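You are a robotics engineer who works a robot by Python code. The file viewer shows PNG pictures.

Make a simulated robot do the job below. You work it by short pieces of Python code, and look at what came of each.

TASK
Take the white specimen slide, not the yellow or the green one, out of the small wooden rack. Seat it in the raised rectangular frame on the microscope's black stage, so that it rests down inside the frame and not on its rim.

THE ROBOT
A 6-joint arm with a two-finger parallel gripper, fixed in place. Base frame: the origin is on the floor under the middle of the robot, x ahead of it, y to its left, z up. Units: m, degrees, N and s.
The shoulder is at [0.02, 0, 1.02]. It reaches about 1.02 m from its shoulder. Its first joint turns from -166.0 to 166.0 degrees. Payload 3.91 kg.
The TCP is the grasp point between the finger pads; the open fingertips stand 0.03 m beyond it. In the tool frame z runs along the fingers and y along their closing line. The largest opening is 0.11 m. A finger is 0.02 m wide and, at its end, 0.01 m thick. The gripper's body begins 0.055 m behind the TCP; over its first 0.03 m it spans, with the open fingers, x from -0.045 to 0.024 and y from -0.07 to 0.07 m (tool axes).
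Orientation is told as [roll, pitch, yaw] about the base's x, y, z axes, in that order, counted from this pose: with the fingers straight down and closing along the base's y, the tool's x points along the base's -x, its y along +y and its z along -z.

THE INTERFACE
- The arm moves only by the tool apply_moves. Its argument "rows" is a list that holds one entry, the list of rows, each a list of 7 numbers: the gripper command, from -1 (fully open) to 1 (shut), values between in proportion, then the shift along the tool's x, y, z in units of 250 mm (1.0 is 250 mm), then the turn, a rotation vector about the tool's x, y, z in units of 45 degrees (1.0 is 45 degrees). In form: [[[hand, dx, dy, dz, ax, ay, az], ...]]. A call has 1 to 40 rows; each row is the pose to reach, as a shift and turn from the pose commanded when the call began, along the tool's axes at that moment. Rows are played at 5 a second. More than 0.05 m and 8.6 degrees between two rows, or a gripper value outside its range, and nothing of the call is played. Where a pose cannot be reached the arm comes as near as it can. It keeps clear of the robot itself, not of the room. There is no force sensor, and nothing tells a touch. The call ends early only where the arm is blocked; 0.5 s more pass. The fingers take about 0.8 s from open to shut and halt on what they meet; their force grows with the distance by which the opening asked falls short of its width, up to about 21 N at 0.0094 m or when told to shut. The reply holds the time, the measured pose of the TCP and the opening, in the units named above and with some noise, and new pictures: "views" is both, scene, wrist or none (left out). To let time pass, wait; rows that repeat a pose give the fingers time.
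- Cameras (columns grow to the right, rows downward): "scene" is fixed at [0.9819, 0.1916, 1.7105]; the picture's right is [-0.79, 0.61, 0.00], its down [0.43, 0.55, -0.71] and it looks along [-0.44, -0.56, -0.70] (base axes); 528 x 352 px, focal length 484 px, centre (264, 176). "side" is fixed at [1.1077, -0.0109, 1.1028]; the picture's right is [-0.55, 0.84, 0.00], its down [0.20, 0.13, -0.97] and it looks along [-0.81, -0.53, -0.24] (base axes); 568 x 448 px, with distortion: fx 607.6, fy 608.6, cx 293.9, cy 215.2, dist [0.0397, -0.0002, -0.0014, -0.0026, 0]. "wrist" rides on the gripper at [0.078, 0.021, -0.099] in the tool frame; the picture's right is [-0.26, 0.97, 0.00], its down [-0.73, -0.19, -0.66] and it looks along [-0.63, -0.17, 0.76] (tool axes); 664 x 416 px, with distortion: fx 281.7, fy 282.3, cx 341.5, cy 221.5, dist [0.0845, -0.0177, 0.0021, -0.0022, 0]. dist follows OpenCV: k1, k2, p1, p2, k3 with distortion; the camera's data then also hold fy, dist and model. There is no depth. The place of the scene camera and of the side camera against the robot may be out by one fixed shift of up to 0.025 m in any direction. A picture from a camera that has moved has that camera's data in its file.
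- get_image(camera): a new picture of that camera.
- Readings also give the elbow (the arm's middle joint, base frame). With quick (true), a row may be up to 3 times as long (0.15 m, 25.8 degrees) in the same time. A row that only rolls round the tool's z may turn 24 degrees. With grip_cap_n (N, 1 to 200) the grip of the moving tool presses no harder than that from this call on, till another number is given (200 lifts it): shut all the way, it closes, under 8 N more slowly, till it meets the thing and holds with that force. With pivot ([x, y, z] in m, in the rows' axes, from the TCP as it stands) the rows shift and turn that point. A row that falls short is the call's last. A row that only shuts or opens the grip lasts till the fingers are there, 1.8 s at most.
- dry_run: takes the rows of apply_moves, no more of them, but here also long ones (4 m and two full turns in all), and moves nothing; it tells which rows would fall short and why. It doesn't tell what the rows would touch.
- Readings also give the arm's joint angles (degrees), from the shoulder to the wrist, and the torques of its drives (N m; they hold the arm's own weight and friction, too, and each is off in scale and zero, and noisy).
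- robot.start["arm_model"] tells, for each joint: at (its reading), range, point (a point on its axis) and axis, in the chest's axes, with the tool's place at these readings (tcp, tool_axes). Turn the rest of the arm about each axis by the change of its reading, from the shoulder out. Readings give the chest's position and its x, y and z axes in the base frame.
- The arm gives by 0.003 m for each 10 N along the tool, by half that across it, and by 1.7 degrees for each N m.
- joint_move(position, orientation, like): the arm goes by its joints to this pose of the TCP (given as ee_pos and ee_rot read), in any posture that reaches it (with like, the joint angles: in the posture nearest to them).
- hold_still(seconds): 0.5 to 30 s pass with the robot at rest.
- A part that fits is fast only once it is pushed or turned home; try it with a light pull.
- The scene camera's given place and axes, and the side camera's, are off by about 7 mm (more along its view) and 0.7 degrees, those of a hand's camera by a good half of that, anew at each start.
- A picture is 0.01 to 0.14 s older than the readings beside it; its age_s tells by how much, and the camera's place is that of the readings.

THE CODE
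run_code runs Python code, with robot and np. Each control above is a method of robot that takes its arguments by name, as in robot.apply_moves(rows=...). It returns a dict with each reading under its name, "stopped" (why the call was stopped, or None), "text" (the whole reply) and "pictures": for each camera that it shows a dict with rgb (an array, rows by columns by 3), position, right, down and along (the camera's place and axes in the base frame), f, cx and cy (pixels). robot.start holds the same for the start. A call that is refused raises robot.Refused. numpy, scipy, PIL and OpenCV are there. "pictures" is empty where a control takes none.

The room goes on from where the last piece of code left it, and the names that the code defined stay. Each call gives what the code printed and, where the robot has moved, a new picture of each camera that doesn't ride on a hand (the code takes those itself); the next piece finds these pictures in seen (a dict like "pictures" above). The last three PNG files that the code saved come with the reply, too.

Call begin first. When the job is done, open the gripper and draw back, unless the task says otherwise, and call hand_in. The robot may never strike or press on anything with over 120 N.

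Request:
begin()

```text
The code runs in /workdir/runs/start0.
clock: 0.0
ee_pos: [0.4316, -0.2006, 1.0373]
ee_rot: [0.0, -0.1, 0.0]
width: 0.11
joint angles: [26.0, 18.1, 0.0, 95.2, 0.0, 66.6, -26.0]
joint torques: [0.15, -15.63, 0.22, -8.05, 0.03, 0.0, -0.05]
elbow: [0.1122, -0.0435, 1.4283]
chest position: [0.0008, 0.0008, 1.0201]
chest axes: [[1.0, 0.0, 0.0], [0.0, 1.0, 0.0], [0.0, 0.0, 1.0]]
at 0 s; pictures: scene, side
```

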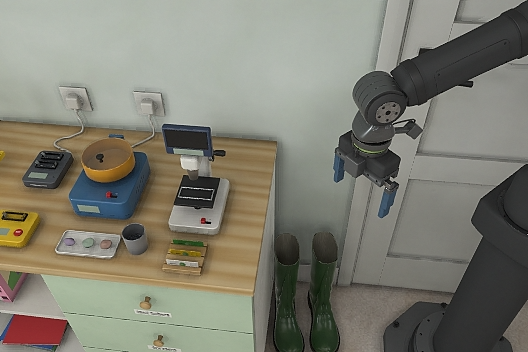

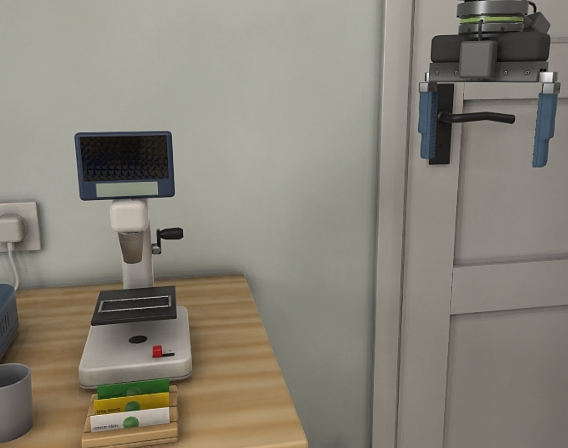

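```python
from PIL import Image
import cv2
print(robot.start.keys())
for k,v in robot.start.items():
    if k not in('pictures','text'): print(k,v)
for c,p in robot.start['pictures'].items():
    print(c,{k:v for k,v in p.items() if k!='rgb'})
def save(rgb,name,box=None,s=1):
    im=Image.fromarray(np.asarray(rgb).astype(np.uint8))
    if box: im=im.crop(box)
    im=im.resize((int(im.width*s),int(im.height*s)),Image.BICUBIC)
    im.save(name)
r=robot.get_image(camera='wrist')
print(r.keys()); print({k:v for k,v in r['pictures']['wrist'].items() if k!='rgb'})
save(r['pictures']['wrist']['rgb'],'w.png',s=1.5)
save(robot.start['pictures']['scene']['rgb'],'a.png',(130,110,280,300),5)
save(robot.start['pictures']['side']['rgb'],'b.png',(40,190,240,448),4)
```

```text
dict_keys(['stopped', 'text', 'clock', 'ee_pos', 'ee_rot', 'width', 'joint angles', 'joint torques', 'elbow', 'chest position', 'chest axes', 'pictures', 'arm_model'])
stopped None
clock 0.0
ee_pos [0.4316, -0.2006, 1.0373]
ee_rot [0.0, -0.1, 0.0]
width 0.11
joint angles [26.0, 18.1, 0.0, 95.2, 0.0, 66.6, -26.0]
joint torques [0.15, -15.63, 0.22, -8.05, 0.03, 0.0, -0.05]
elbow [0.1122, -0.0435, 1.4283]
chest position [0.0008, 0.0008, 1.0201]
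chest axes [[1.0, 0.0, 0.0], [0.0, 1.0, 0.0], [0.0, 0.0, 1.0]]
arm_model {'at': [25.98, 18.13, 0.0, 95.24, 0.02, 66.55, -25.97], 'range': [[-164.0, 164.0], [-84.0, 118.0], [0.0, 0.0], [2.0, 152.0], [-164.0, 164.0], [-115.0, 115.0], [-172.0, 172.0]], 'point': [[0.02, 0.0, -0.17], [0.02, 0.0, 0.0], [0.0552, -0.0172, 0.1197], [0.1119, -0.0448, 0.4085], [0.2068, -0.091, 0.3302], [0.4313, -0.2004, 0.2223], [0.4314, -0.2004, 0.1523]], 'axis': [[0.0, 0.0, -1.0], [0.438, 0.899, 0.0], [0.0, 0.0, 0.0], [0.438, 0.899, 0.0], [0.8253, -0.4021, -0.3966], [0.4381, 0.8989, 0.0003], [0.0014, -0.0004, -1.0]], 'slides': [False, False, False, False, False, False, False], 'tcp': [0.4315, -0.2004, 0.0173], 'tool_axes': [[-1.0, 0.0002, -0.0014], [0.0002, 1.0, -0.0004], [0.0014, -0.0004, -1.0]]}
scene {'position': array([0.9819, 0.1916, 1.7105]), 'right': array([-0.7887,  0.6148,  0.    ]), 'down': array([ 0.4313,  0.5533, -0.7126]), 'along': array([-0.4381, -0.562 , -0.7016]), 'f': 483.6, 'cx': 264.0, 'cy': 176.0, 'age_s': 0.116}
wrist {'position': array([ 0.3532, -0.1802,  1.1347]), 'right': array([2.576e-01, 9.662e-01, 3.000e-04]), 'down': array([ 0.7283, -0.1944,  0.6571]), 'along': array([ 0.635 , -0.169 , -0.7539]), 'f': 281.7, 'cx': 341.5, 'cy': 221.5, 'fy': 282.3, 'dist': array([ 0.0845, -0.0177,  0.0021, -0.0022,  0.    ]), 'model': 'radial', 'age_s': 0.099}
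side {'position': array([ 1.1077, -0.0109,  1.1028]), 'right': array([-0.5463,  0.8376,  0.    ]), 'down': array([ 0.1984,  0.1294, -0.9715]), 'along': array([-0.8138, -0.5307, -0.2369]), 'f': 607.6, 'cx': 293.9, 'cy': 215.2, 'fy': 608.6, 'dist': array([ 0.0397, -0.0002, -0.0014, -0.0026,  0.    ]), 'model': 'radial', 'age_s': 0.112}
dict_keys(['stopped', 'text', 'taken', 'pictures'])
{'position': array([ 0.3532, -0.1802,  1.1347]), 'right': array([2.576e-01, 9.662e-01, 3.000e-04]), 'down': array([ 0.7283, -0.1944,  0.6571]), 'along': array([ 0.635 , -0.169 , -0.7539]), 'f': 281.7, 'cx': 341.5, 'cy': 221.5, 'fy': 282.3, 'dist': array([ 0.0845, -0.0177,  0.0021, -0.0022,  0.    ]), 'model': 'radial', 'age_s': 0.099}
at 0 s; pictures: w.png, a.png, b.png
```

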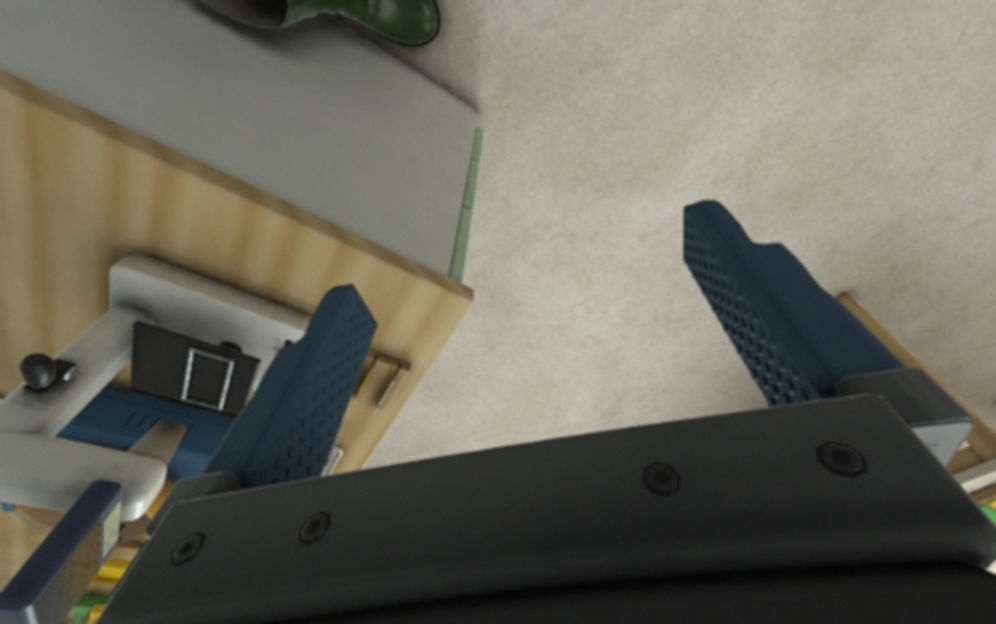

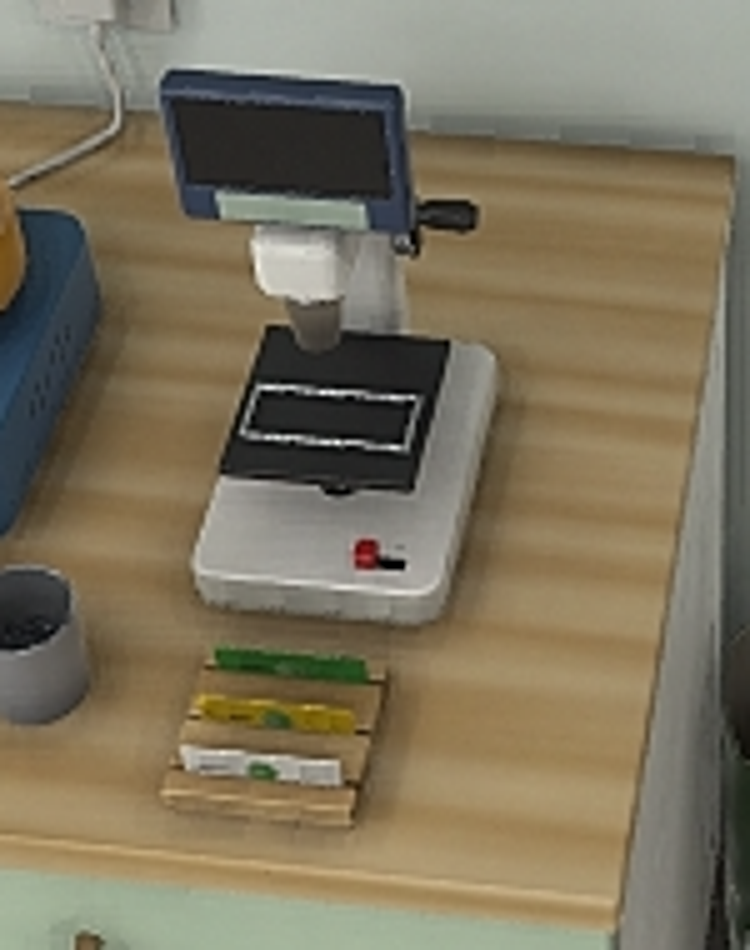

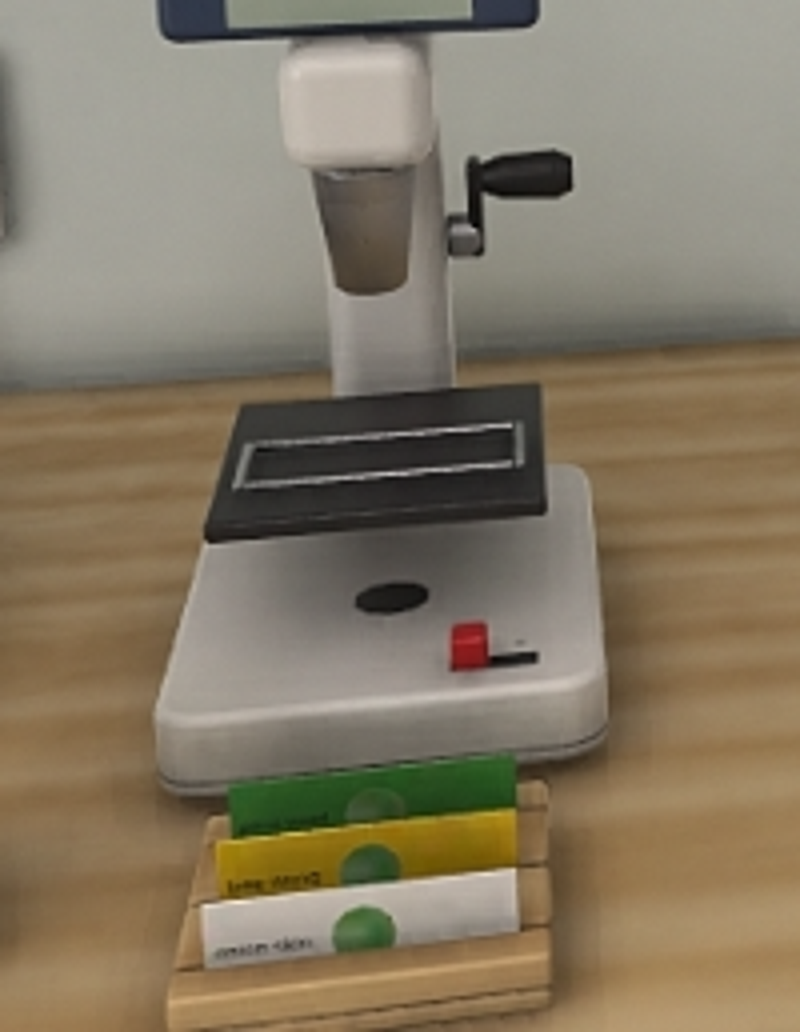

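```python
from scipy.spatial.transform import Rotation as Rot
def Kd(p):
    K=np.array([[p['f'],0,p['cx']],[0,p.get('fy',p['f']),p['cy']],[0,0,1.]])
    d=np.array(p.get('dist',np.zeros(5)),float)
    return K,d
def Rc(p): return np.array([p['right'],p['down'],p['along']],float).T
def ray(p,uv):
    K,d=Kd(p)
    n=cv2.undistortPoints(np.array([[uv]],float),K,d)[0,0]
    v=Rc(p)@np.array([n[0],n[1],1]); return np.array(p['position'],float),v/np.linalg.norm(v)
def proj(p,X):
    K,d=Kd(p); X=np.atleast_2d(np.array(X,float))
    Xc=(X-p['position'])@Rc(p)
    uv,_=cv2.projectPoints(Xc,np.zeros(3),np.zeros(3),K,d); return uv[:,0]
def tri(obs):
    A=np.zeros((3,3));b=np.zeros(3)
    rs=[ray(p,uv) for p,uv in obs]
    for o,v in rs:
        M=np.eye(3)-np.outer(v,v);A+=M;b+=M@o
    X=np.linalg.solve(A,b)
    return X,[float(np.linalg.norm(np.cross(X-o,v))) for o,v in rs]
def onz(p,uv,z):
    o,v=ray(p,uv); return o+v*(z-o[2])/v[2]
np.set_printoptions(precision=4,suppress=True)
sc=robot.start['pictures']['scene']; sd=robot.start['pictures']['side']; w0=r['pictures']['wrist']
A=lambda x,y:(130+x/5-.5,110+y/5-.5)
B=lambda x,y:(40+x/4-.5,190+y/4-.5)
pts={'wTL':((183,745),(201,906)),'wTR':((341,762),(517,868)),'yTL':((200,696),(216,842)),'yTR':((354,710),(517,809)),'gTL':((215,649),(230,785)),'gTR':((367,660),(516,755)),
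'fFL':((241,436),(235,487)),'fFR':((410,449),(523,464)),'fBR':((419,396),(521,423)),'fBL':((257,385),(247,444)),
'sFL':((220,473),(206,530)),'sFR':((415,487),(547,500)),'sBR':((450,341),(542,383)),'sBL':((268,326),(241,405)),
'obj':((320,348),(371,290)),'red':((366,545),(468,627)),'scrBL':((185,218),(162,40)),'scrBR':((412,232),(538,22))}
for k,(a,b) in pts.items():
    print(k,*tri([(sc,A(*a)),(sd,B(*b))]))
print('table corner', tri([(sc,A(733,157)),(sd,(245,275))]))
print('front corner', tri([(sc,A(615,905)),(w0,(472/1.5,292/1.5))]))
```

```text
wTL [ 0.7423 -0.5032  0.7458] [0.0009522028602522474, 0.0009522028602522344]
wTR [ 0.6873 -0.4454  0.7477] [7.26735749850957e-05, 7.267357498515419e-05]
yTL [ 0.7216 -0.5225  0.7478] [0.0010881170710640938, 0.0010881170710642055]
yTR [ 0.6658 -0.467   0.7481] [0.000383960510001361, 0.0003839605100015749]
gTL [ 0.7013 -0.5417  0.7495] [0.000813609969642002, 0.0008136099696422025]
gTR [ 0.6441 -0.4887  0.7484] [0.00045088641321809603, 0.0004508864132182416]
fFL [ 0.6354 -0.6146  0.8003] [0.0005093320624767313, 0.0005093320624765564]
fFR [ 0.5714 -0.5534  0.7998] [8.63686096183224e-05, 8.636860961825275e-05]
fBR [ 0.5469 -0.5798  0.8008] [0.001307774666624821, 0.0013077746666247125]
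fBL [ 0.61  -0.64   0.801] [4.652294479737378e-05, 4.652294479743738e-05]
sFL [ 0.6555 -0.6033  0.7957] [0.0009190311658171379, 0.0009190311658170496]
sFR [ 0.5819 -0.5331  0.7957] [0.0002684741639310798, 0.0002684741639313712]
sBR [ 0.51   -0.6056  0.7986] [0.001276049020561922, 0.0012760490205619526]
sBL [ 0.581  -0.678   0.7976] [0.0002124100663062691, 0.00021241006630622042]
obj [ 0.5961 -0.5906  0.8591] [0.0008588562160875563, 0.0008588562160875812]
red [ 0.6083 -0.5437  0.7598] [0.0002634762328864871, 0.00026347623288636754]
scrBL [ 0.6388 -0.6265  0.9443] [0.0010301579038550855, 0.00103015790385493]
scrBR [ 0.5592 -0.5496  0.9453] [0.00031394634109788703, 0.0003139463410979192]
table corner (array([ 0.2326, -0.6998,  0.7163]), [0.005481396781388916, 0.005481396781389066])
front corner (array([ 0.6241, -0.3054,  0.7295]), [0.0048038215796282775, 0.004803821579628352])
at 0 s; pictures: none, as the robot has not moved
```

```python
R0=np.diag([-1.,1,-1])
def rpy2R(e): return Rot.from_euler('xyz',e,degrees=True).as_matrix()@R0
def R2rpy(R): return Rot.from_matrix(R@R0.T).as_euler('xyz',degrees=True)
S={'p':np.array(robot.start['ee_pos']),'R':rpy2R([0,0,0]),'g':-1.0,'last':robot.start}
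def mkrows(p,R,g,step=0.03,astep=6,p0=None,Rs=None):
    p0=S['p'] if p0 is None else p0; Rs=S['R'] if Rs is None else Rs
    d=Rs.T@(np.array(p)-p0); rv=Rot.from_matrix(Rs.T@R).as_rotvec()
    n=int(max(1,np.ceil(np.linalg.norm(d)/step),np.ceil(np.degrees(np.linalg.norm(rv))/astep)))
    return [[float(g)]+list(map(float,d*k/n/0.25))+list(map(float,np.degrees(rv)*k/n/45)) for k in range(1,n+1)]
def show(r):
    print('t',r['clock'],'pos',r['ee_pos'],'rot',r['ee_rot'],'w',r['width'],'J',r['joint angles'],'stopped',r['stopped'])
def move(p=None,R=None,g=None,step=0.03,astep=6,hold=1,verbose=True,**kw):
    p=S['p'] if p is None else np.array(p,float); R=S['R'] if R is None else R; g=S['g'] if g is None else g
    rows=mkrows(p,R,g,step,astep); rows+= [rows[-1]]*hold
    assert len(rows)<=40,len(rows)
    r=robot.apply_moves(rows=[rows],**kw)
    S.update(p=p.copy(),R=R.copy(),g=g,last=r)
    if verbose: show(r)
    if r['stopped']:
        print(r['text']); S['p']=np.array(r['ee_pos']); S['R']=rpy2R(r['ee_rot']); raise RuntimeError('stopped')
    return r
def dry(p,R):
    rows=mkrows(p,R,S['g'],0.045,8)
    r=robot.dry_run(rows=[rows]); print(r['text'])
ang=np.radians(46)
F=np.array([np.cos(ang),np.sin(ang),0]); N=-F; U=np.array([-F[1],F[0],0]); Z=np.array([0,0,1.])
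def toolR(tilt,camfront=True,yaw=0):
    Q=Rot.from_euler('z',yaw,degrees=True).as_matrix(); f=Q@F
    t=np.radians(tilt); z=-Z*np.cos(t)-f*np.sin(t); x=f*np.cos(t)-Z*np.sin(t)
    if not camfront: x=-x
    return np.array([x,np.cross(z,x),z]).T
shots={}
def snap(name,cam='wrist'):
    p=robot.get_image(camera=cam)['pictures'][cam]
    p['ee_pos']=np.array(S['last']['ee_pos']); p['ee_R']=rpy2R(S['last']['ee_rot']); p['cp']=S['p'].copy(); p['cR']=S['R'].copy(); p['w']=S['last']['width']
    shots[name]=p; return p
print(R2rpy(toolR(0)))
dry([0.80,-0.25,1.04],toolR(0))
```

```text
[   0.    0. -134.]
would fall short: row 16, 17 (row 16: joint 3 at its end (1 is at the shoulder); short by 0.01 m and 3.0 degrees; no clear posture reaches the last pose from here; it does with the tool turned by [1.0, -30.0, 0.0] degrees about the base axes)
at 0 s; pictures: scene, side
```

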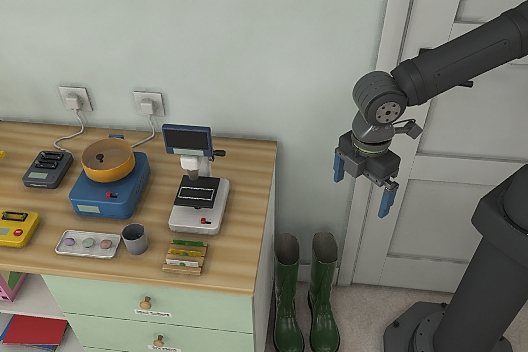

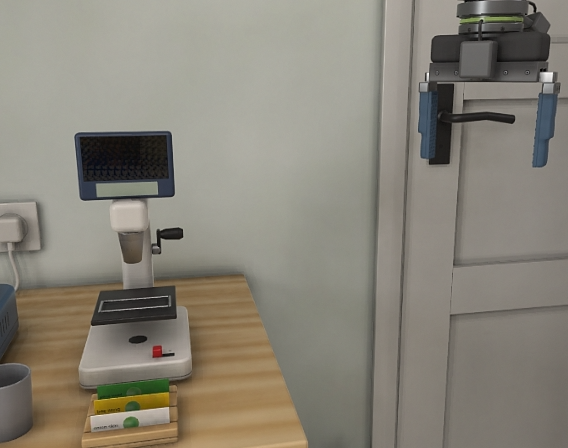

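```python
from scipy.optimize import least_squares
am=robot.start['arm_model']; CH=np.array([0,0,1.02]); JI=[0,1,3,4,5,6]
def fk(q,pts=False):
    R=np.eye(3);t=np.zeros(3);P=[]
    for i in JI:
        a=np.array(am['axis'][i]);a/=np.linalg.norm(a);c=np.array(am['point'][i])
        P.append(R@c+t+CH)
        Q=Rot.from_rotvec(a*np.radians(q[i]-am['at'][i])).as_matrix()
        t=t+R@(c-Q@c);R=R@Q
    o=(R@np.array(am['tcp'])+t+CH,R@np.array(am['tool_axes']).T)
    return o+(P,) if pts else o
def ik(p,R,q0):
    def f(x):
        q=np.zeros(7);q[JI]=x;pp,RR=fk(q)
        return np.r_[pp-p,0.2*Rot.from_matrix(RR@R.T).as_rotvec()]
    s=least_squares(f,np.array(q0,float)[JI]);q=np.zeros(7);q[JI]=s.x
    return q.round(1),round(float(np.linalg.norm(s.fun)),4)
def sideR(psi,camtop=False,yaw=0):
    # tool leaning by psi from vertical, wrist toward +U (turned by yaw)
    u=Rot.from_euler('z',yaw,degrees=True).as_matrix()@U
    t=np.radians(psi); z=-Z*np.cos(t)-u*np.sin(t); x=u*np.cos(t)-Z*np.sin(t)
    if camtop: x=-x
    return np.array([x,np.cross(z,x),z]).T
WS=np.array([0.715,-0.474,0.747]); FC=np.array([0.591,-0.597,0.80])
p=WS+U*0.08+Z*0.14
print(ik(p,sideR(5),S['last']['joint angles']))
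move([0.55,-0.33,1.0],sideR(5))
move(p,sideR(5))
a=snap('v1'); save(a['rgb'],'w.png',s=2)
```

```text
(array([33. , 64.8,  0. , 40.6, -1. , 69.7, 11.3]), 0.0)
t 2.1 pos [0.5503, -0.3287, 1.0009] rot [0.0, -5.1, -44.0] w 0.11 J [31.5, 38.8, 0.0, 70.8, -1.3, 65.5, 13.0] stopped None
t 3.8 pos [0.6562, -0.4181, 0.8873] rot [-0.1, -5.1, -43.9] w 0.11 J [33.0, 64.7, 0.0, 40.6, -1.1, 69.7, 11.2] stopped None
at 4 s; pictures: scene, side, w.png
```

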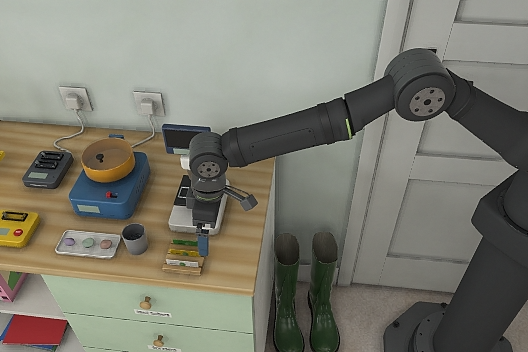

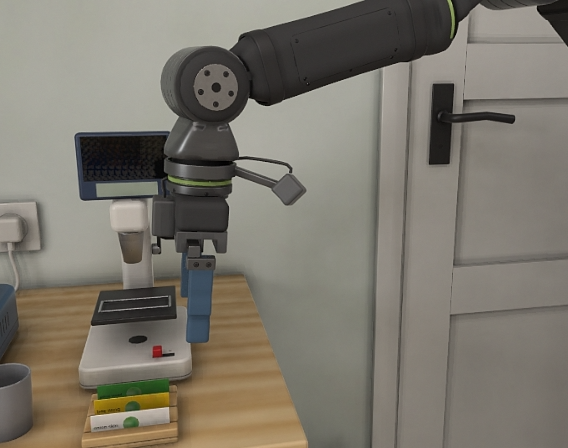

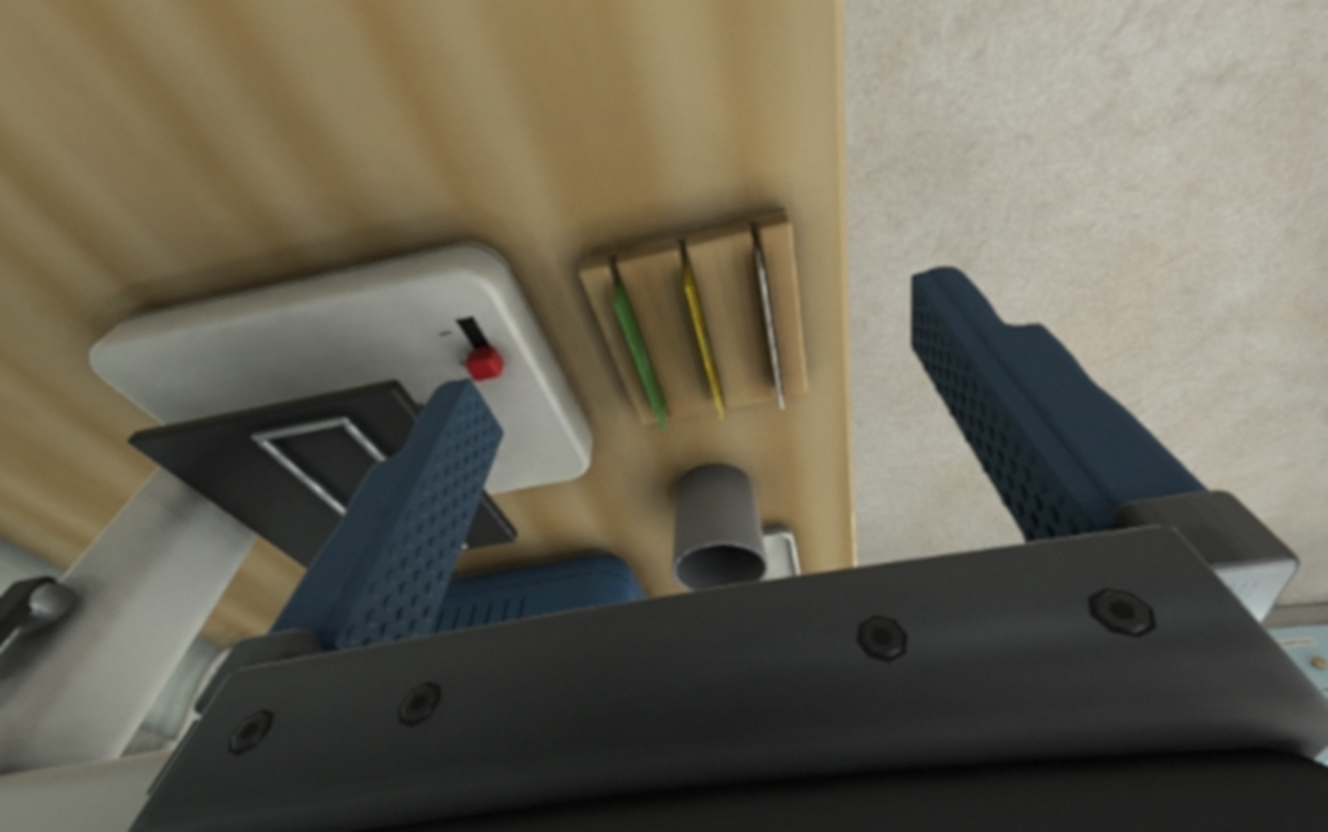

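```python
def L(u,n,z): return np.array([FC[0],FC[1],0])+U*u+N*n+Z*z
def toL(X):
    X=np.array(X)-[FC[0],FC[1],0]; return np.stack([X@U,X@N,X[...,2]],-1)
def snapall(name):
    for c in('wrist','side','scene'): snap(name+('' if c=='wrist' else '_'+c),c)
print(toL(S['p']))
move(L(0.06,-0.22,0.81),sideR(10),hold=2); snapall('v2')
move(L(0.06,-0.13,0.83),sideR(10),hold=2); snapall('v3')
move(L(0.14,-0.13,0.86),sideR(15),hold=1)
move(L(0.13,-0.02,0.86),sideR(15),hold=2); snapall('v4')
for k in('v2','v3','v4'): save(shots[k]['rgb'],k+'.png',s=2)
```

```text
[ 0.0762 -0.1746  0.887 ]
t 5.0 pos [0.7003, -0.3963, 0.8099] rot [-0.1, -10.0, -44.1] w 0.11 J [29.6, 71.7, 0.0, 38.8, -2.8, 59.8, 15.5] stopped None
t 6.3 pos [0.6391, -0.4627, 0.8311] rot [0.2, -10.1, -43.9] w 0.1093 J [36.5, 67.4, 0.0, 44.4, -1.3, 58.1, 8.0] stopped None
t 7.4 pos [0.5809, -0.4065, 0.8613] rot [0.0, -15.1, -44.1] w 0.1103 J [35.3, 52.9, 0.0, 69.3, -3.4, 42.9, 11.0] stopped None
t 8.8 pos [0.5109, -0.4925, 0.8595] rot [0.0, -15.1, -44.1] w 0.1103 J [45.1, 53.3, 0.0, 68.8, 0.4, 42.9, -1.3] stopped None
at 9 s; pictures: scene, side, v2.png, v3.png, v4.png
```

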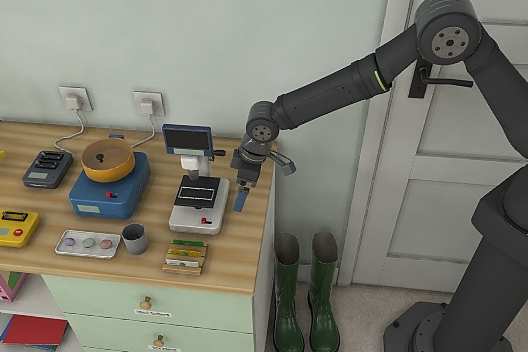

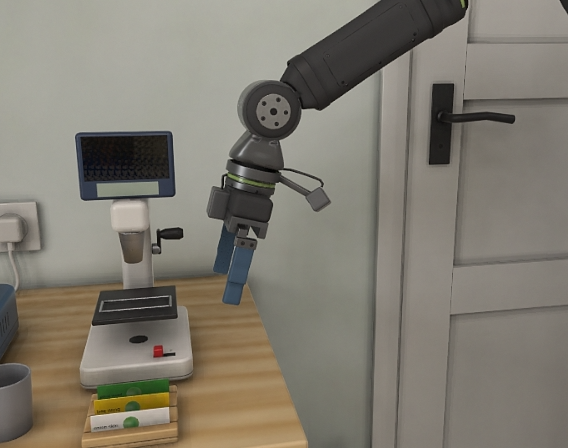

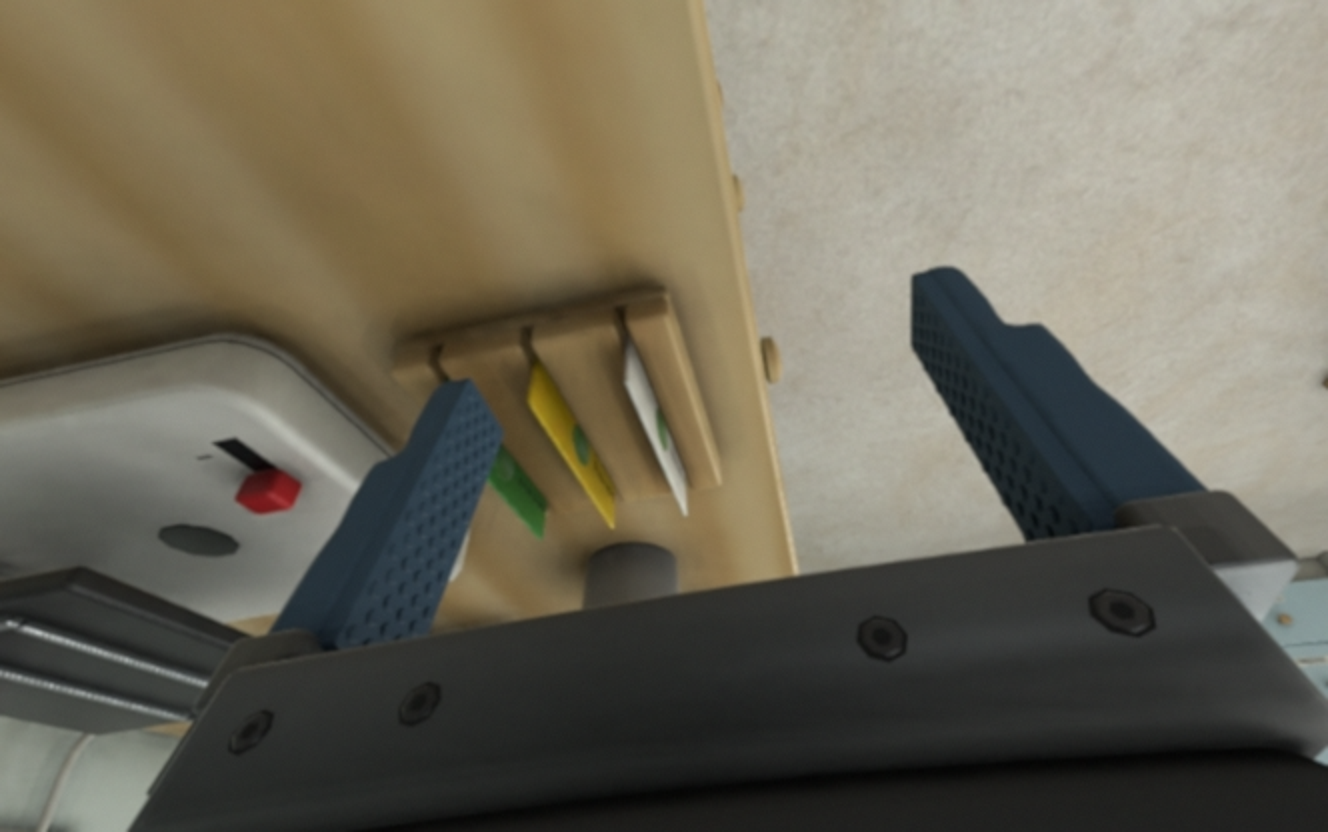

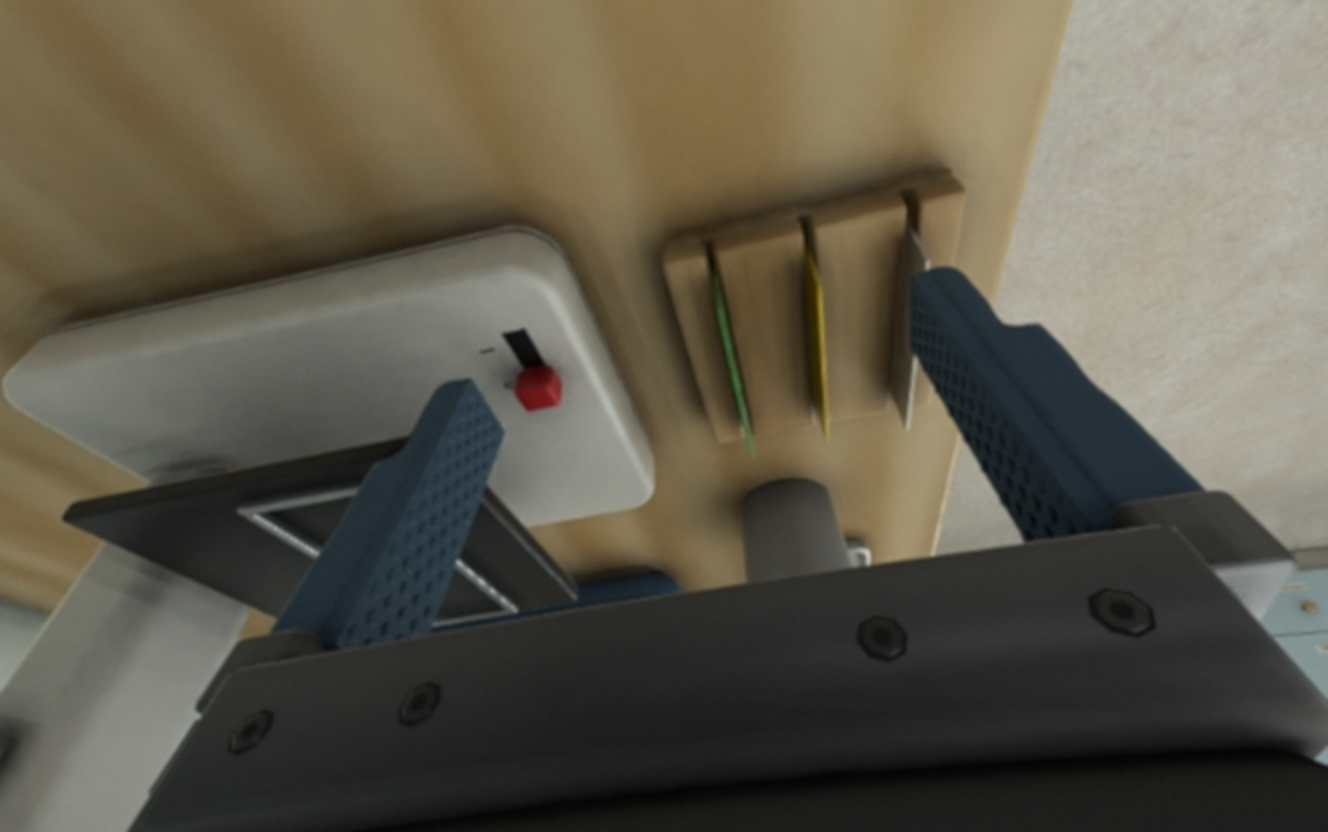

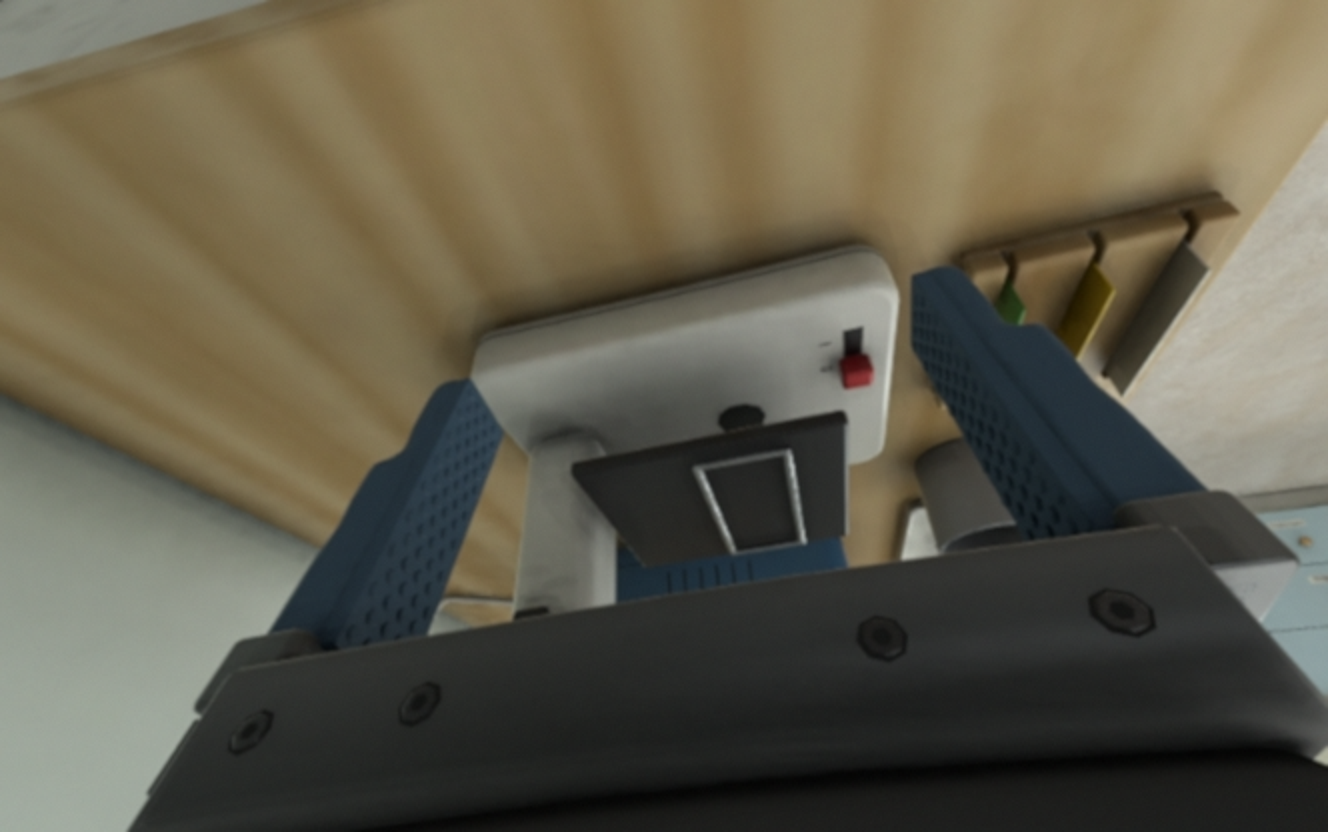

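```python
q=S['last']['joint angles']
for name,tip in(('rack',L(0.03,-0.175,0.738)),('stage',L(0.035,0,0.80))):
  for psi in(20,30,45,60,75):
    for top in(False,True):
      R=sideR(psi,top)
      q0=list(q); q0[5]=60-psi; q0[6]=-170 if top else 0
      print(name,psi,top,ik(tip-R[:,2]*0.03,R,q0))
def flatR(yaw,pitch=0,camback=False):
    # closing axis about vertical; wrist toward +U turned by yaw toward +N; pitch: wrist raised
    y=np.radians(yaw); d=U*np.cos(y)+N*np.sin(y); t=np.radians(pitch)
    z=-d*np.cos(t)-Z*np.sin(t); x=-N*np.cos(y)+U*np.sin(y)
    if camback: x=-x
    return np.array([x,np.cross(z,x),z]).T
for yaw in(0,15,30,45):
  for pitch in (0,10):
    for cb in (False,True):
      R=flatR(yaw,pitch,cb); q0=list(q); q0[5]=-40; q0[6]=-90 if cb else 90
      print('flat',yaw,pitch,cb,ik(L(0.055,0,0.805)-R[:,2]*0.03,R,q0),toL(R[:,1]+L(0,0,0)))
```

```text
rack 20 False (array([32.8, 72.4,  0. , 45.9, -5.7, 42.1, 14.8]), 0.0)
rack 20 True (array([  32.8,   72.4,    0. ,   46. ,   -5.7,   42.1, -165.2]), 0.0)
rack 30 False (array([ 32.2,  69.4,   0. ,  55.7, -13.5,  26.1,  22.4]), 0.0)
rack 30 True (array([  32.2,   69.4,    0. ,   55.7,  -13.5,   26.1, -157.5]), 0.0)
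rack 45 False (array([ 31.3,  68.2,   0. ,  65.9, 100.2,  -9.1, -91.3]), 0.0)
rack 45 True (array([ 31.3,  68.2,   0. ,  65.9, -79.9,   9.1, -91.2]), 0.0)
rack 60 False (array([ 30.5,  70.4,   0. ,  71.5,  29.7, -24.1, -20.7]), 0.0)
rack 60 True (array([  30.5,   70.4,    0. ,   71.5,   29.7,  -24.1, -200.7]), 0.0)
rack 75 False (array([ 30. ,  75.5,   0. ,  72.4,  19.6, -44.2, -10.6]), 0.0)
rack 75 True (array([  30. ,   75.6,    0. ,   72.4,   19.6,  -44.2, -190.6]), 0.0)
stage 20 False (array([46.7, 64.7,  0. , 52. ,  1.3, 43.4, -3.4]), 0.0)
stage 20 True (array([  46.6,   64.6,    0. ,   52. ,    1.3,   43.4, -183.4]), 0.0)
stage 30 False (array([46.8, 61.5,  0. , 61.5,  3.1, 27. , -5.2]), 0.0)
stage 30 True (array([  46.8,   61.5,    0. ,   61.6,    3.1,   27. , -185.2]), 0.0)
stage 45 False (array([ 47. ,  59.9,   0. ,  72.2,  35.7,   3.7, -37.8]), 0.0)
stage 45 True (array([  47. ,   59.9,    0. ,   72.2,   35.9,    3.6, -217.9]), 0.0)
stage 60 False (array([ 47.2,  61.8,   0. ,  78.6,  -7.9, -20.5,   5.8]), 0.0)
stage 60 True (array([  47.2,   61.8,    0. ,   78.6,   -7.9,  -20.6, -174.2]), 0.0)
stage 75 False (array([ 47.3,  66.7,   0. ,  80.7,  -4.8, -42.4,   2.7]), 0.0)
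stage 75 True (array([  47.3,   66.7,    0. ,   80.7,   -4.8,  -42.4, -177.3]), 0.0)
flat 0 0 False (array([ 47.5,  72. ,   0. ,  82.3,  -3.9, -64.4,  91.7]), 0.0) [0. 0. 1.]
flat 0 0 True (array([ 47.5,  72. ,   0. ,  82.4,  -3.9, -64.4, -88.3]), 0.0) [ 0.  0. -1.]
flat 0 10 False (array([ 47.5,  67. ,   0. ,  84.4,  -4.4, -51.5,  92.1]), 0.0) [-0.1736  0.      0.9848]
flat 0 10 True (array([ 47.5,  67. ,   0. ,  84.4,  -4.4, -51.5, -87.9]), 0.0) [ 0.1736  0.     -0.9848]
flat 15 0 False (array([ 53.8,  72.8,   0. ,  79.6, -27.5, -65.1, 102.4]), 0.0) [0. 0. 1.]
flat 15 0 True (array([ 53.8,  72.7,   0. ,  79.6, -27.5, -65.1, -77.6]), 0.0) [ 0.  0. -1.]
flat 15 10 False (array([ 53.6,  67.9,   0. ,  81.7, -31. , -52.9, 105.4]), 0.0) [-0.1677 -0.0449  0.9848]
flat 15 10 True (array([ 53.6,  67.9,   0. ,  81.7, -31. , -52.9, -74.6]), 0.0) [ 0.1677  0.0449 -0.9848]
flat 30 0 False (array([ 58.9,  74.8,   0. ,  72.8, -49.7, -67.7, 114.1]), 0.0) [0. 0. 1.]
flat 30 0 True (array([ 58.8,  74.8,   0. ,  72.8, -49.7, -67.7, -65.9]), 0.0) [ 0.  0. -1.]
flat 30 10 False (array([ 58.6,  70.1,   0. ,  75. , -55.5, -57.1, 118.6]), 0.0) [-0.1504 -0.0868  0.9848]
flat 30 10 True (array([ 58.6,  70.1,   0. ,  75. , -55.5, -57.1, -61.4]), 0.0) [ 0.1504  0.0868 -0.9848]
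flat 45 0 False (array([ 62.2,  78.5,   0. ,  62.1, -68.7, -73.4, 126.3]), 0.0) [0. 0. 1.]
flat 45 0 True (array([ 62.2,  78.5,   0. ,  62.2, -68.7, -73.4, -53.8]), 0.0) [ 0.  0. -1.]
flat 45 10 False (array([ 61.9,  73.9,   0. ,  64.6, -75.9, -64.7, 130.7]), 0.0) [-0.1228 -0.1228  0.9848]
flat 45 10 True (array([ 61.9,  73.9,   0. ,  64.6, -75.9, -64.7, -49.3]), 0.0) [ 0.1228  0.1228 -0.9848]
at 9 s; pictures: none, as the robot has not moved
```

```python
def rollR(R,a): return R@Rot.from_euler('z',a,degrees=True).as_matrix()
move(L(0.13,-0.12,0.87),sideR(15))
move(L(0.07,-0.13,0.86),rollR(sideR(15),55),hold=2); snapall('v5')
move(L(0.05,-0.17,0.84),rollR(sideR(15),90),hold=2); snapall('v6')
move(L(0.03,-0.21,0.80),rollR(sideR(20),90),hold=2); snapall('v7')
for k in('v5','v6','v7'): save(shots[k]['rgb'],k+'.png',s=2)
```

```text
t 10.0 pos [0.5806, -0.4201, 0.8707] rot [-0.2, -15.0, -44.1] w 0.1103 J [36.2, 53.0, 0.0, 67.3, -3.1, 44.8, 9.9] stopped None
t 12.4 pos [0.6311, -0.4543, 0.8599] rot [12.2, -8.4, -99.7] w 0.1103 J [36.1, 61.7, 0.0, 51.8, -2.5, 51.8, 64.0] stopped None
t 14.1 pos [0.6741, -0.4404, 0.8403] rot [15.3, -0.1, -134.2] w 0.1103 J [33.2, 66.8, 0.0, 44.8, -3.7, 53.5, 102.7] stopped None
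t 15.3 pos [0.7144, -0.424, 0.7998] rot [20.1, -0.1, -134.1] w 0.1103 J [30.1, 72.1, 0.0, 41.0, -6.6, 47.5, 107.6] stopped None
at 15 s; pictures: scene, side, v5.png, v6.png, v7.png
```

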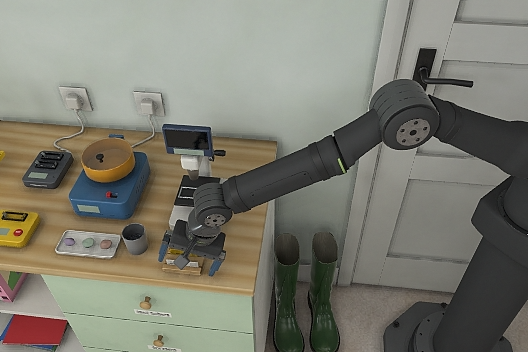

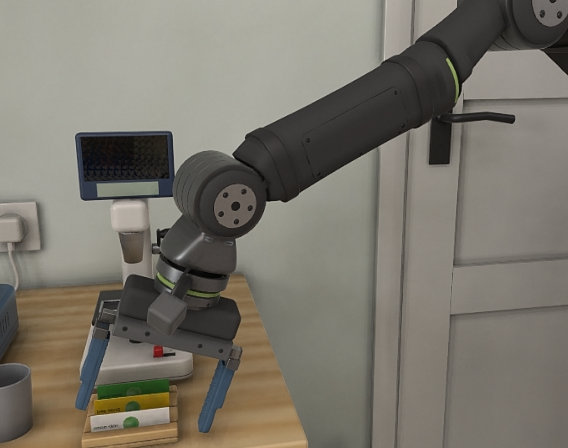

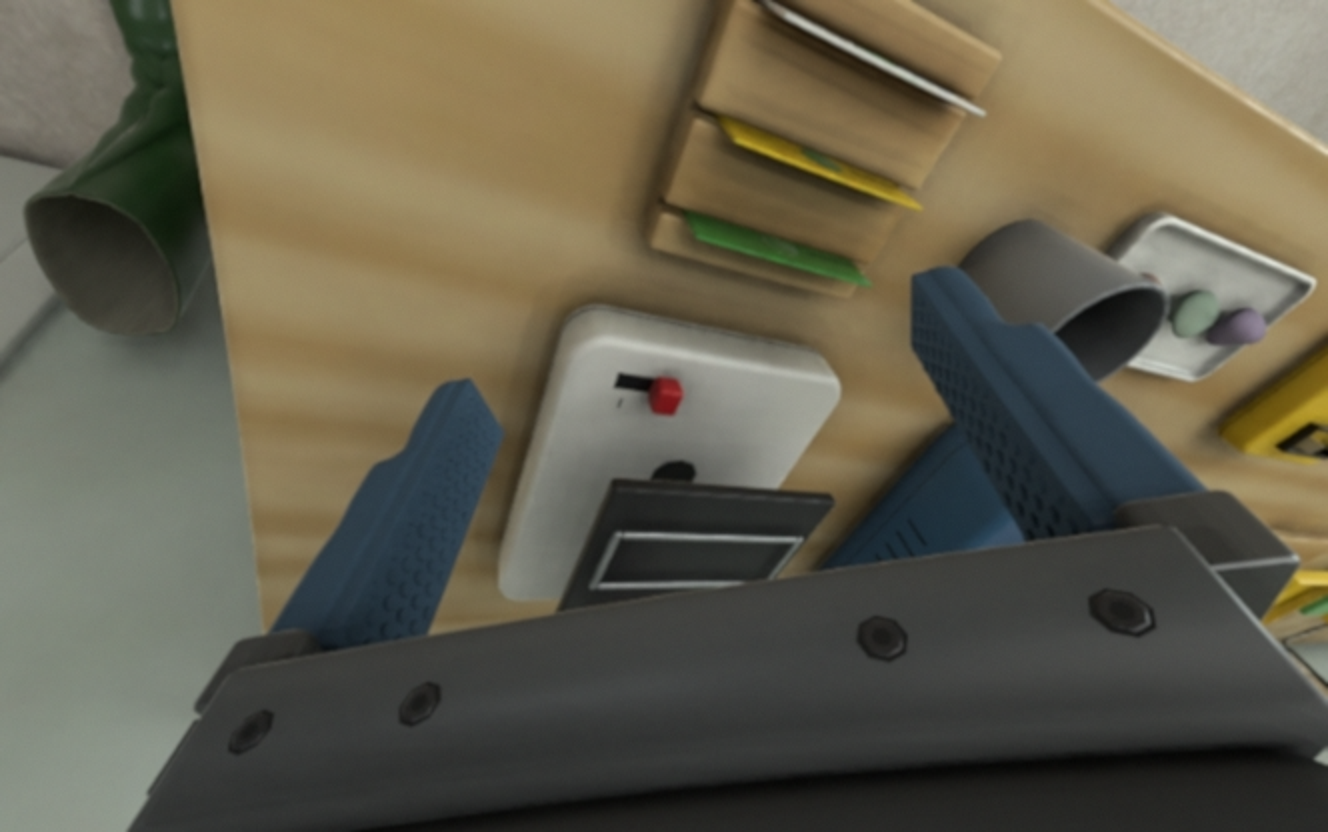

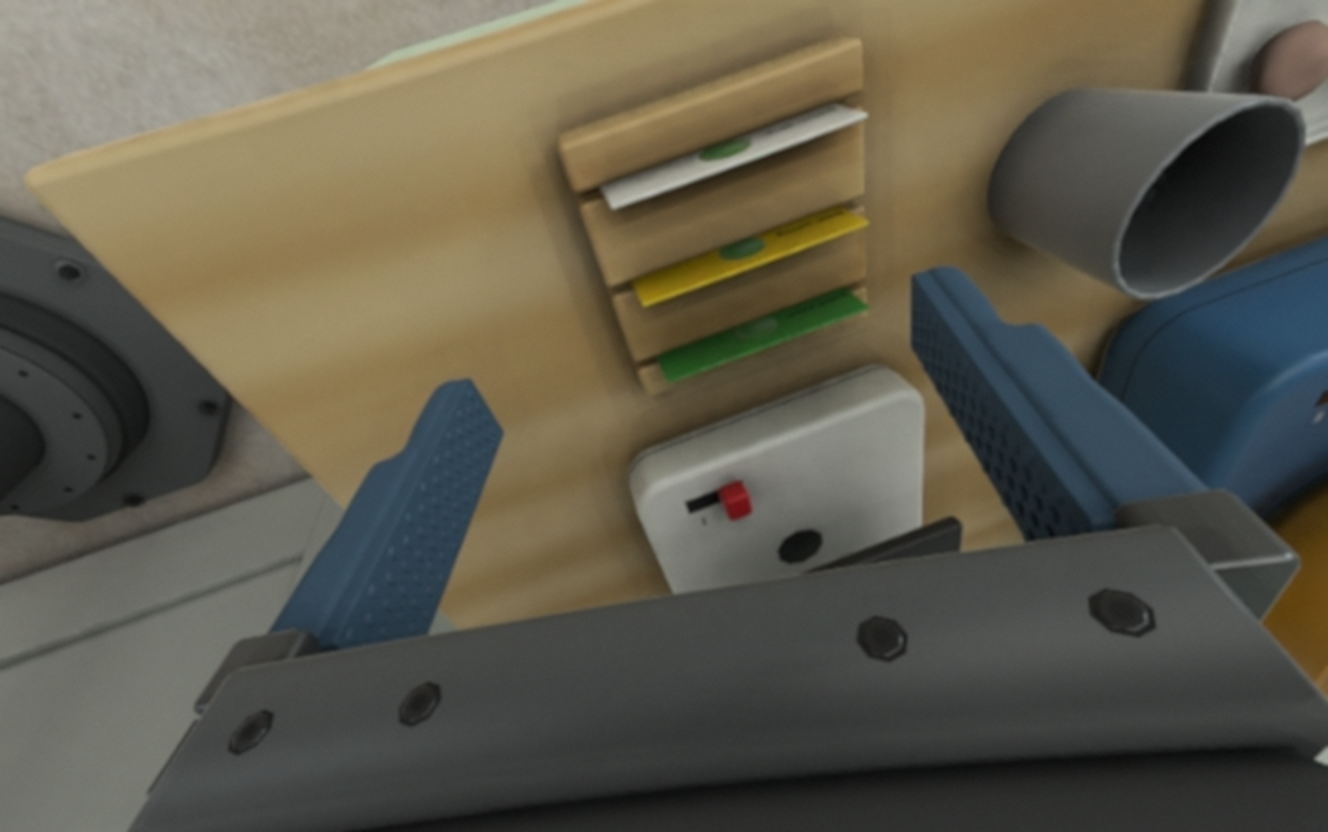

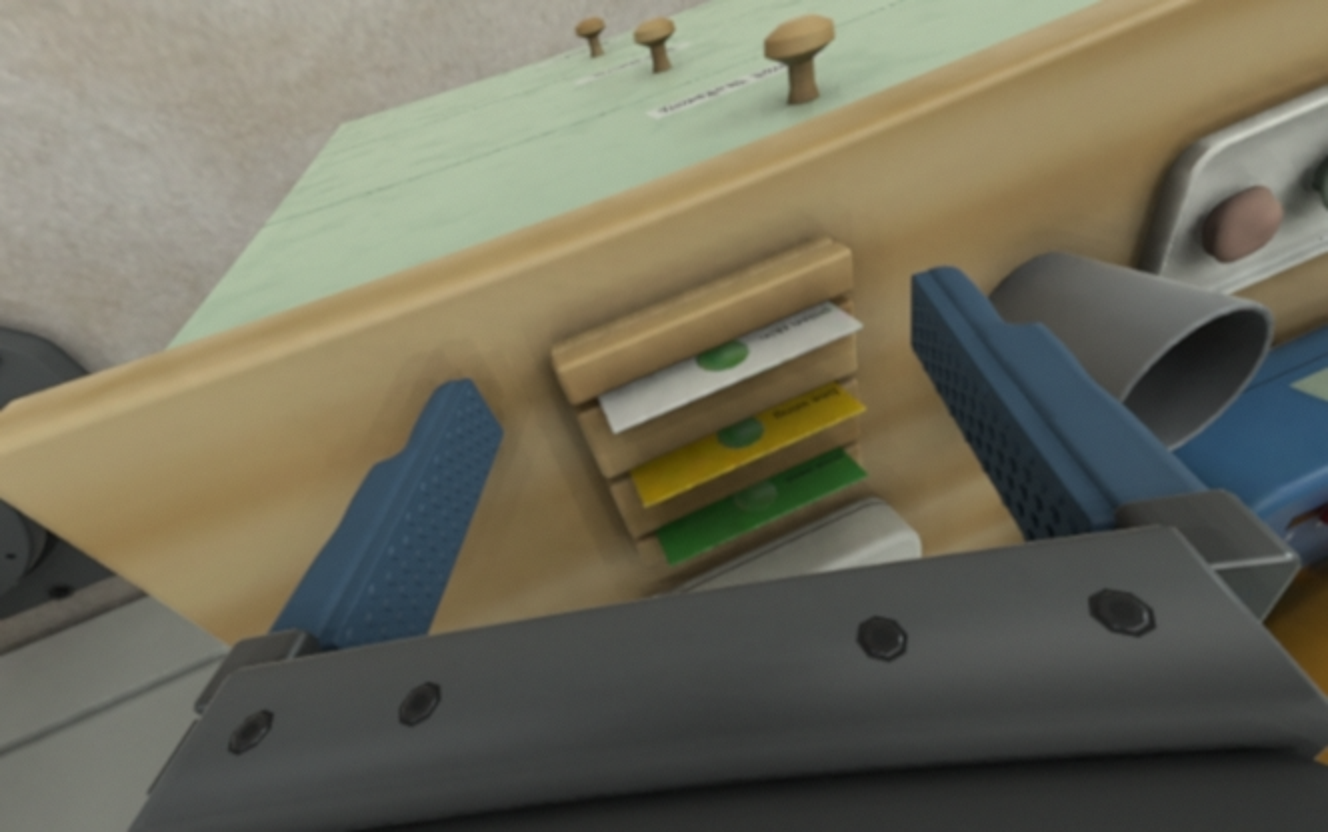

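```python
move(L(0.08,-0.20,0.89),rollR(sideR(20),90))
move(L(0.17,-0.16,0.90),sideR(25),astep=8)
move(L(0.17,-0.16,0.90),rollR(sideR(25),-90),astep=8)
move(L(0.17,-0.16,0.90),sideR(28,True),astep=8)
print(ik(L(0.13,-0.02,0.85),sideR(50,True),S['last']['joint angles']))
print(ik(L(0.13,-0.06,0.85),sideR(45,True),S['last']['joint angles']))
print(ik(L(0.13,-0.10,0.85),sideR(45,True),S['last']['joint angles']))
print(ik(L(0.10,-0.17,0.80),sideR(45,True),S['last']['joint angles']))
print(ik(L(0.10,-0.17,0.80),sideR(60,True),[30,70,0,70,-150,24,-20]))
snapall('v8'); save(shots['v8']['rgb'],'w.png',s=2)
```

```text
t 16.5 pos [0.6722, -0.3976, 0.8893] rot [20.1, -0.1, -134.1] w 0.1103 J [30.1, 57.9, 0.0, 55.4, -6.6, 47.3, 107.7] stopped None
t 19.2 pos [0.5807, -0.363, 0.9005] rot [-0.1, -25.3, -44.0] w 0.1103 J [31.3, 44.4, 0.0, 80.8, -10.6, 30.4, 20.7] stopped None
t 22.2 pos [0.5803, -0.3632, 0.9007] rot [-25.0, 0.1, 46.2] w 0.1103 J [31.4, 44.4, 0.0, 80.7, -10.4, 30.8, -69.7] stopped None
t 25.3 pos [0.5806, -0.3631, 0.9002] rot [-0.1, 27.9, 135.7] w 0.1103 J [31.2, 44.0, 0.0, 82.5, -13.5, 26.7, -156.4] stopped None
(array([  45.4,   50.8,    0. ,   89.6,   -5.8,  -10.4, -175.2]), 0.0)
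(array([  41.2,   50.3,    0. ,   87.4,   36.6,   -3.4, -214.5]), 0.0)
(array([  37. ,   50.6,    0. ,   86.7,   66.3,   -5.4, -241.2]), 0.0)
(array([ 30.7,  59.5,   0. ,  77.7, -98.6,   9.5, -71.7]), 0.0)
(array([  29.9,   61.8,    0. ,   82.6, -151.7,   26.4,  -18.6]), 0.0)
at 25 s; pictures: scene, side, w.png
```

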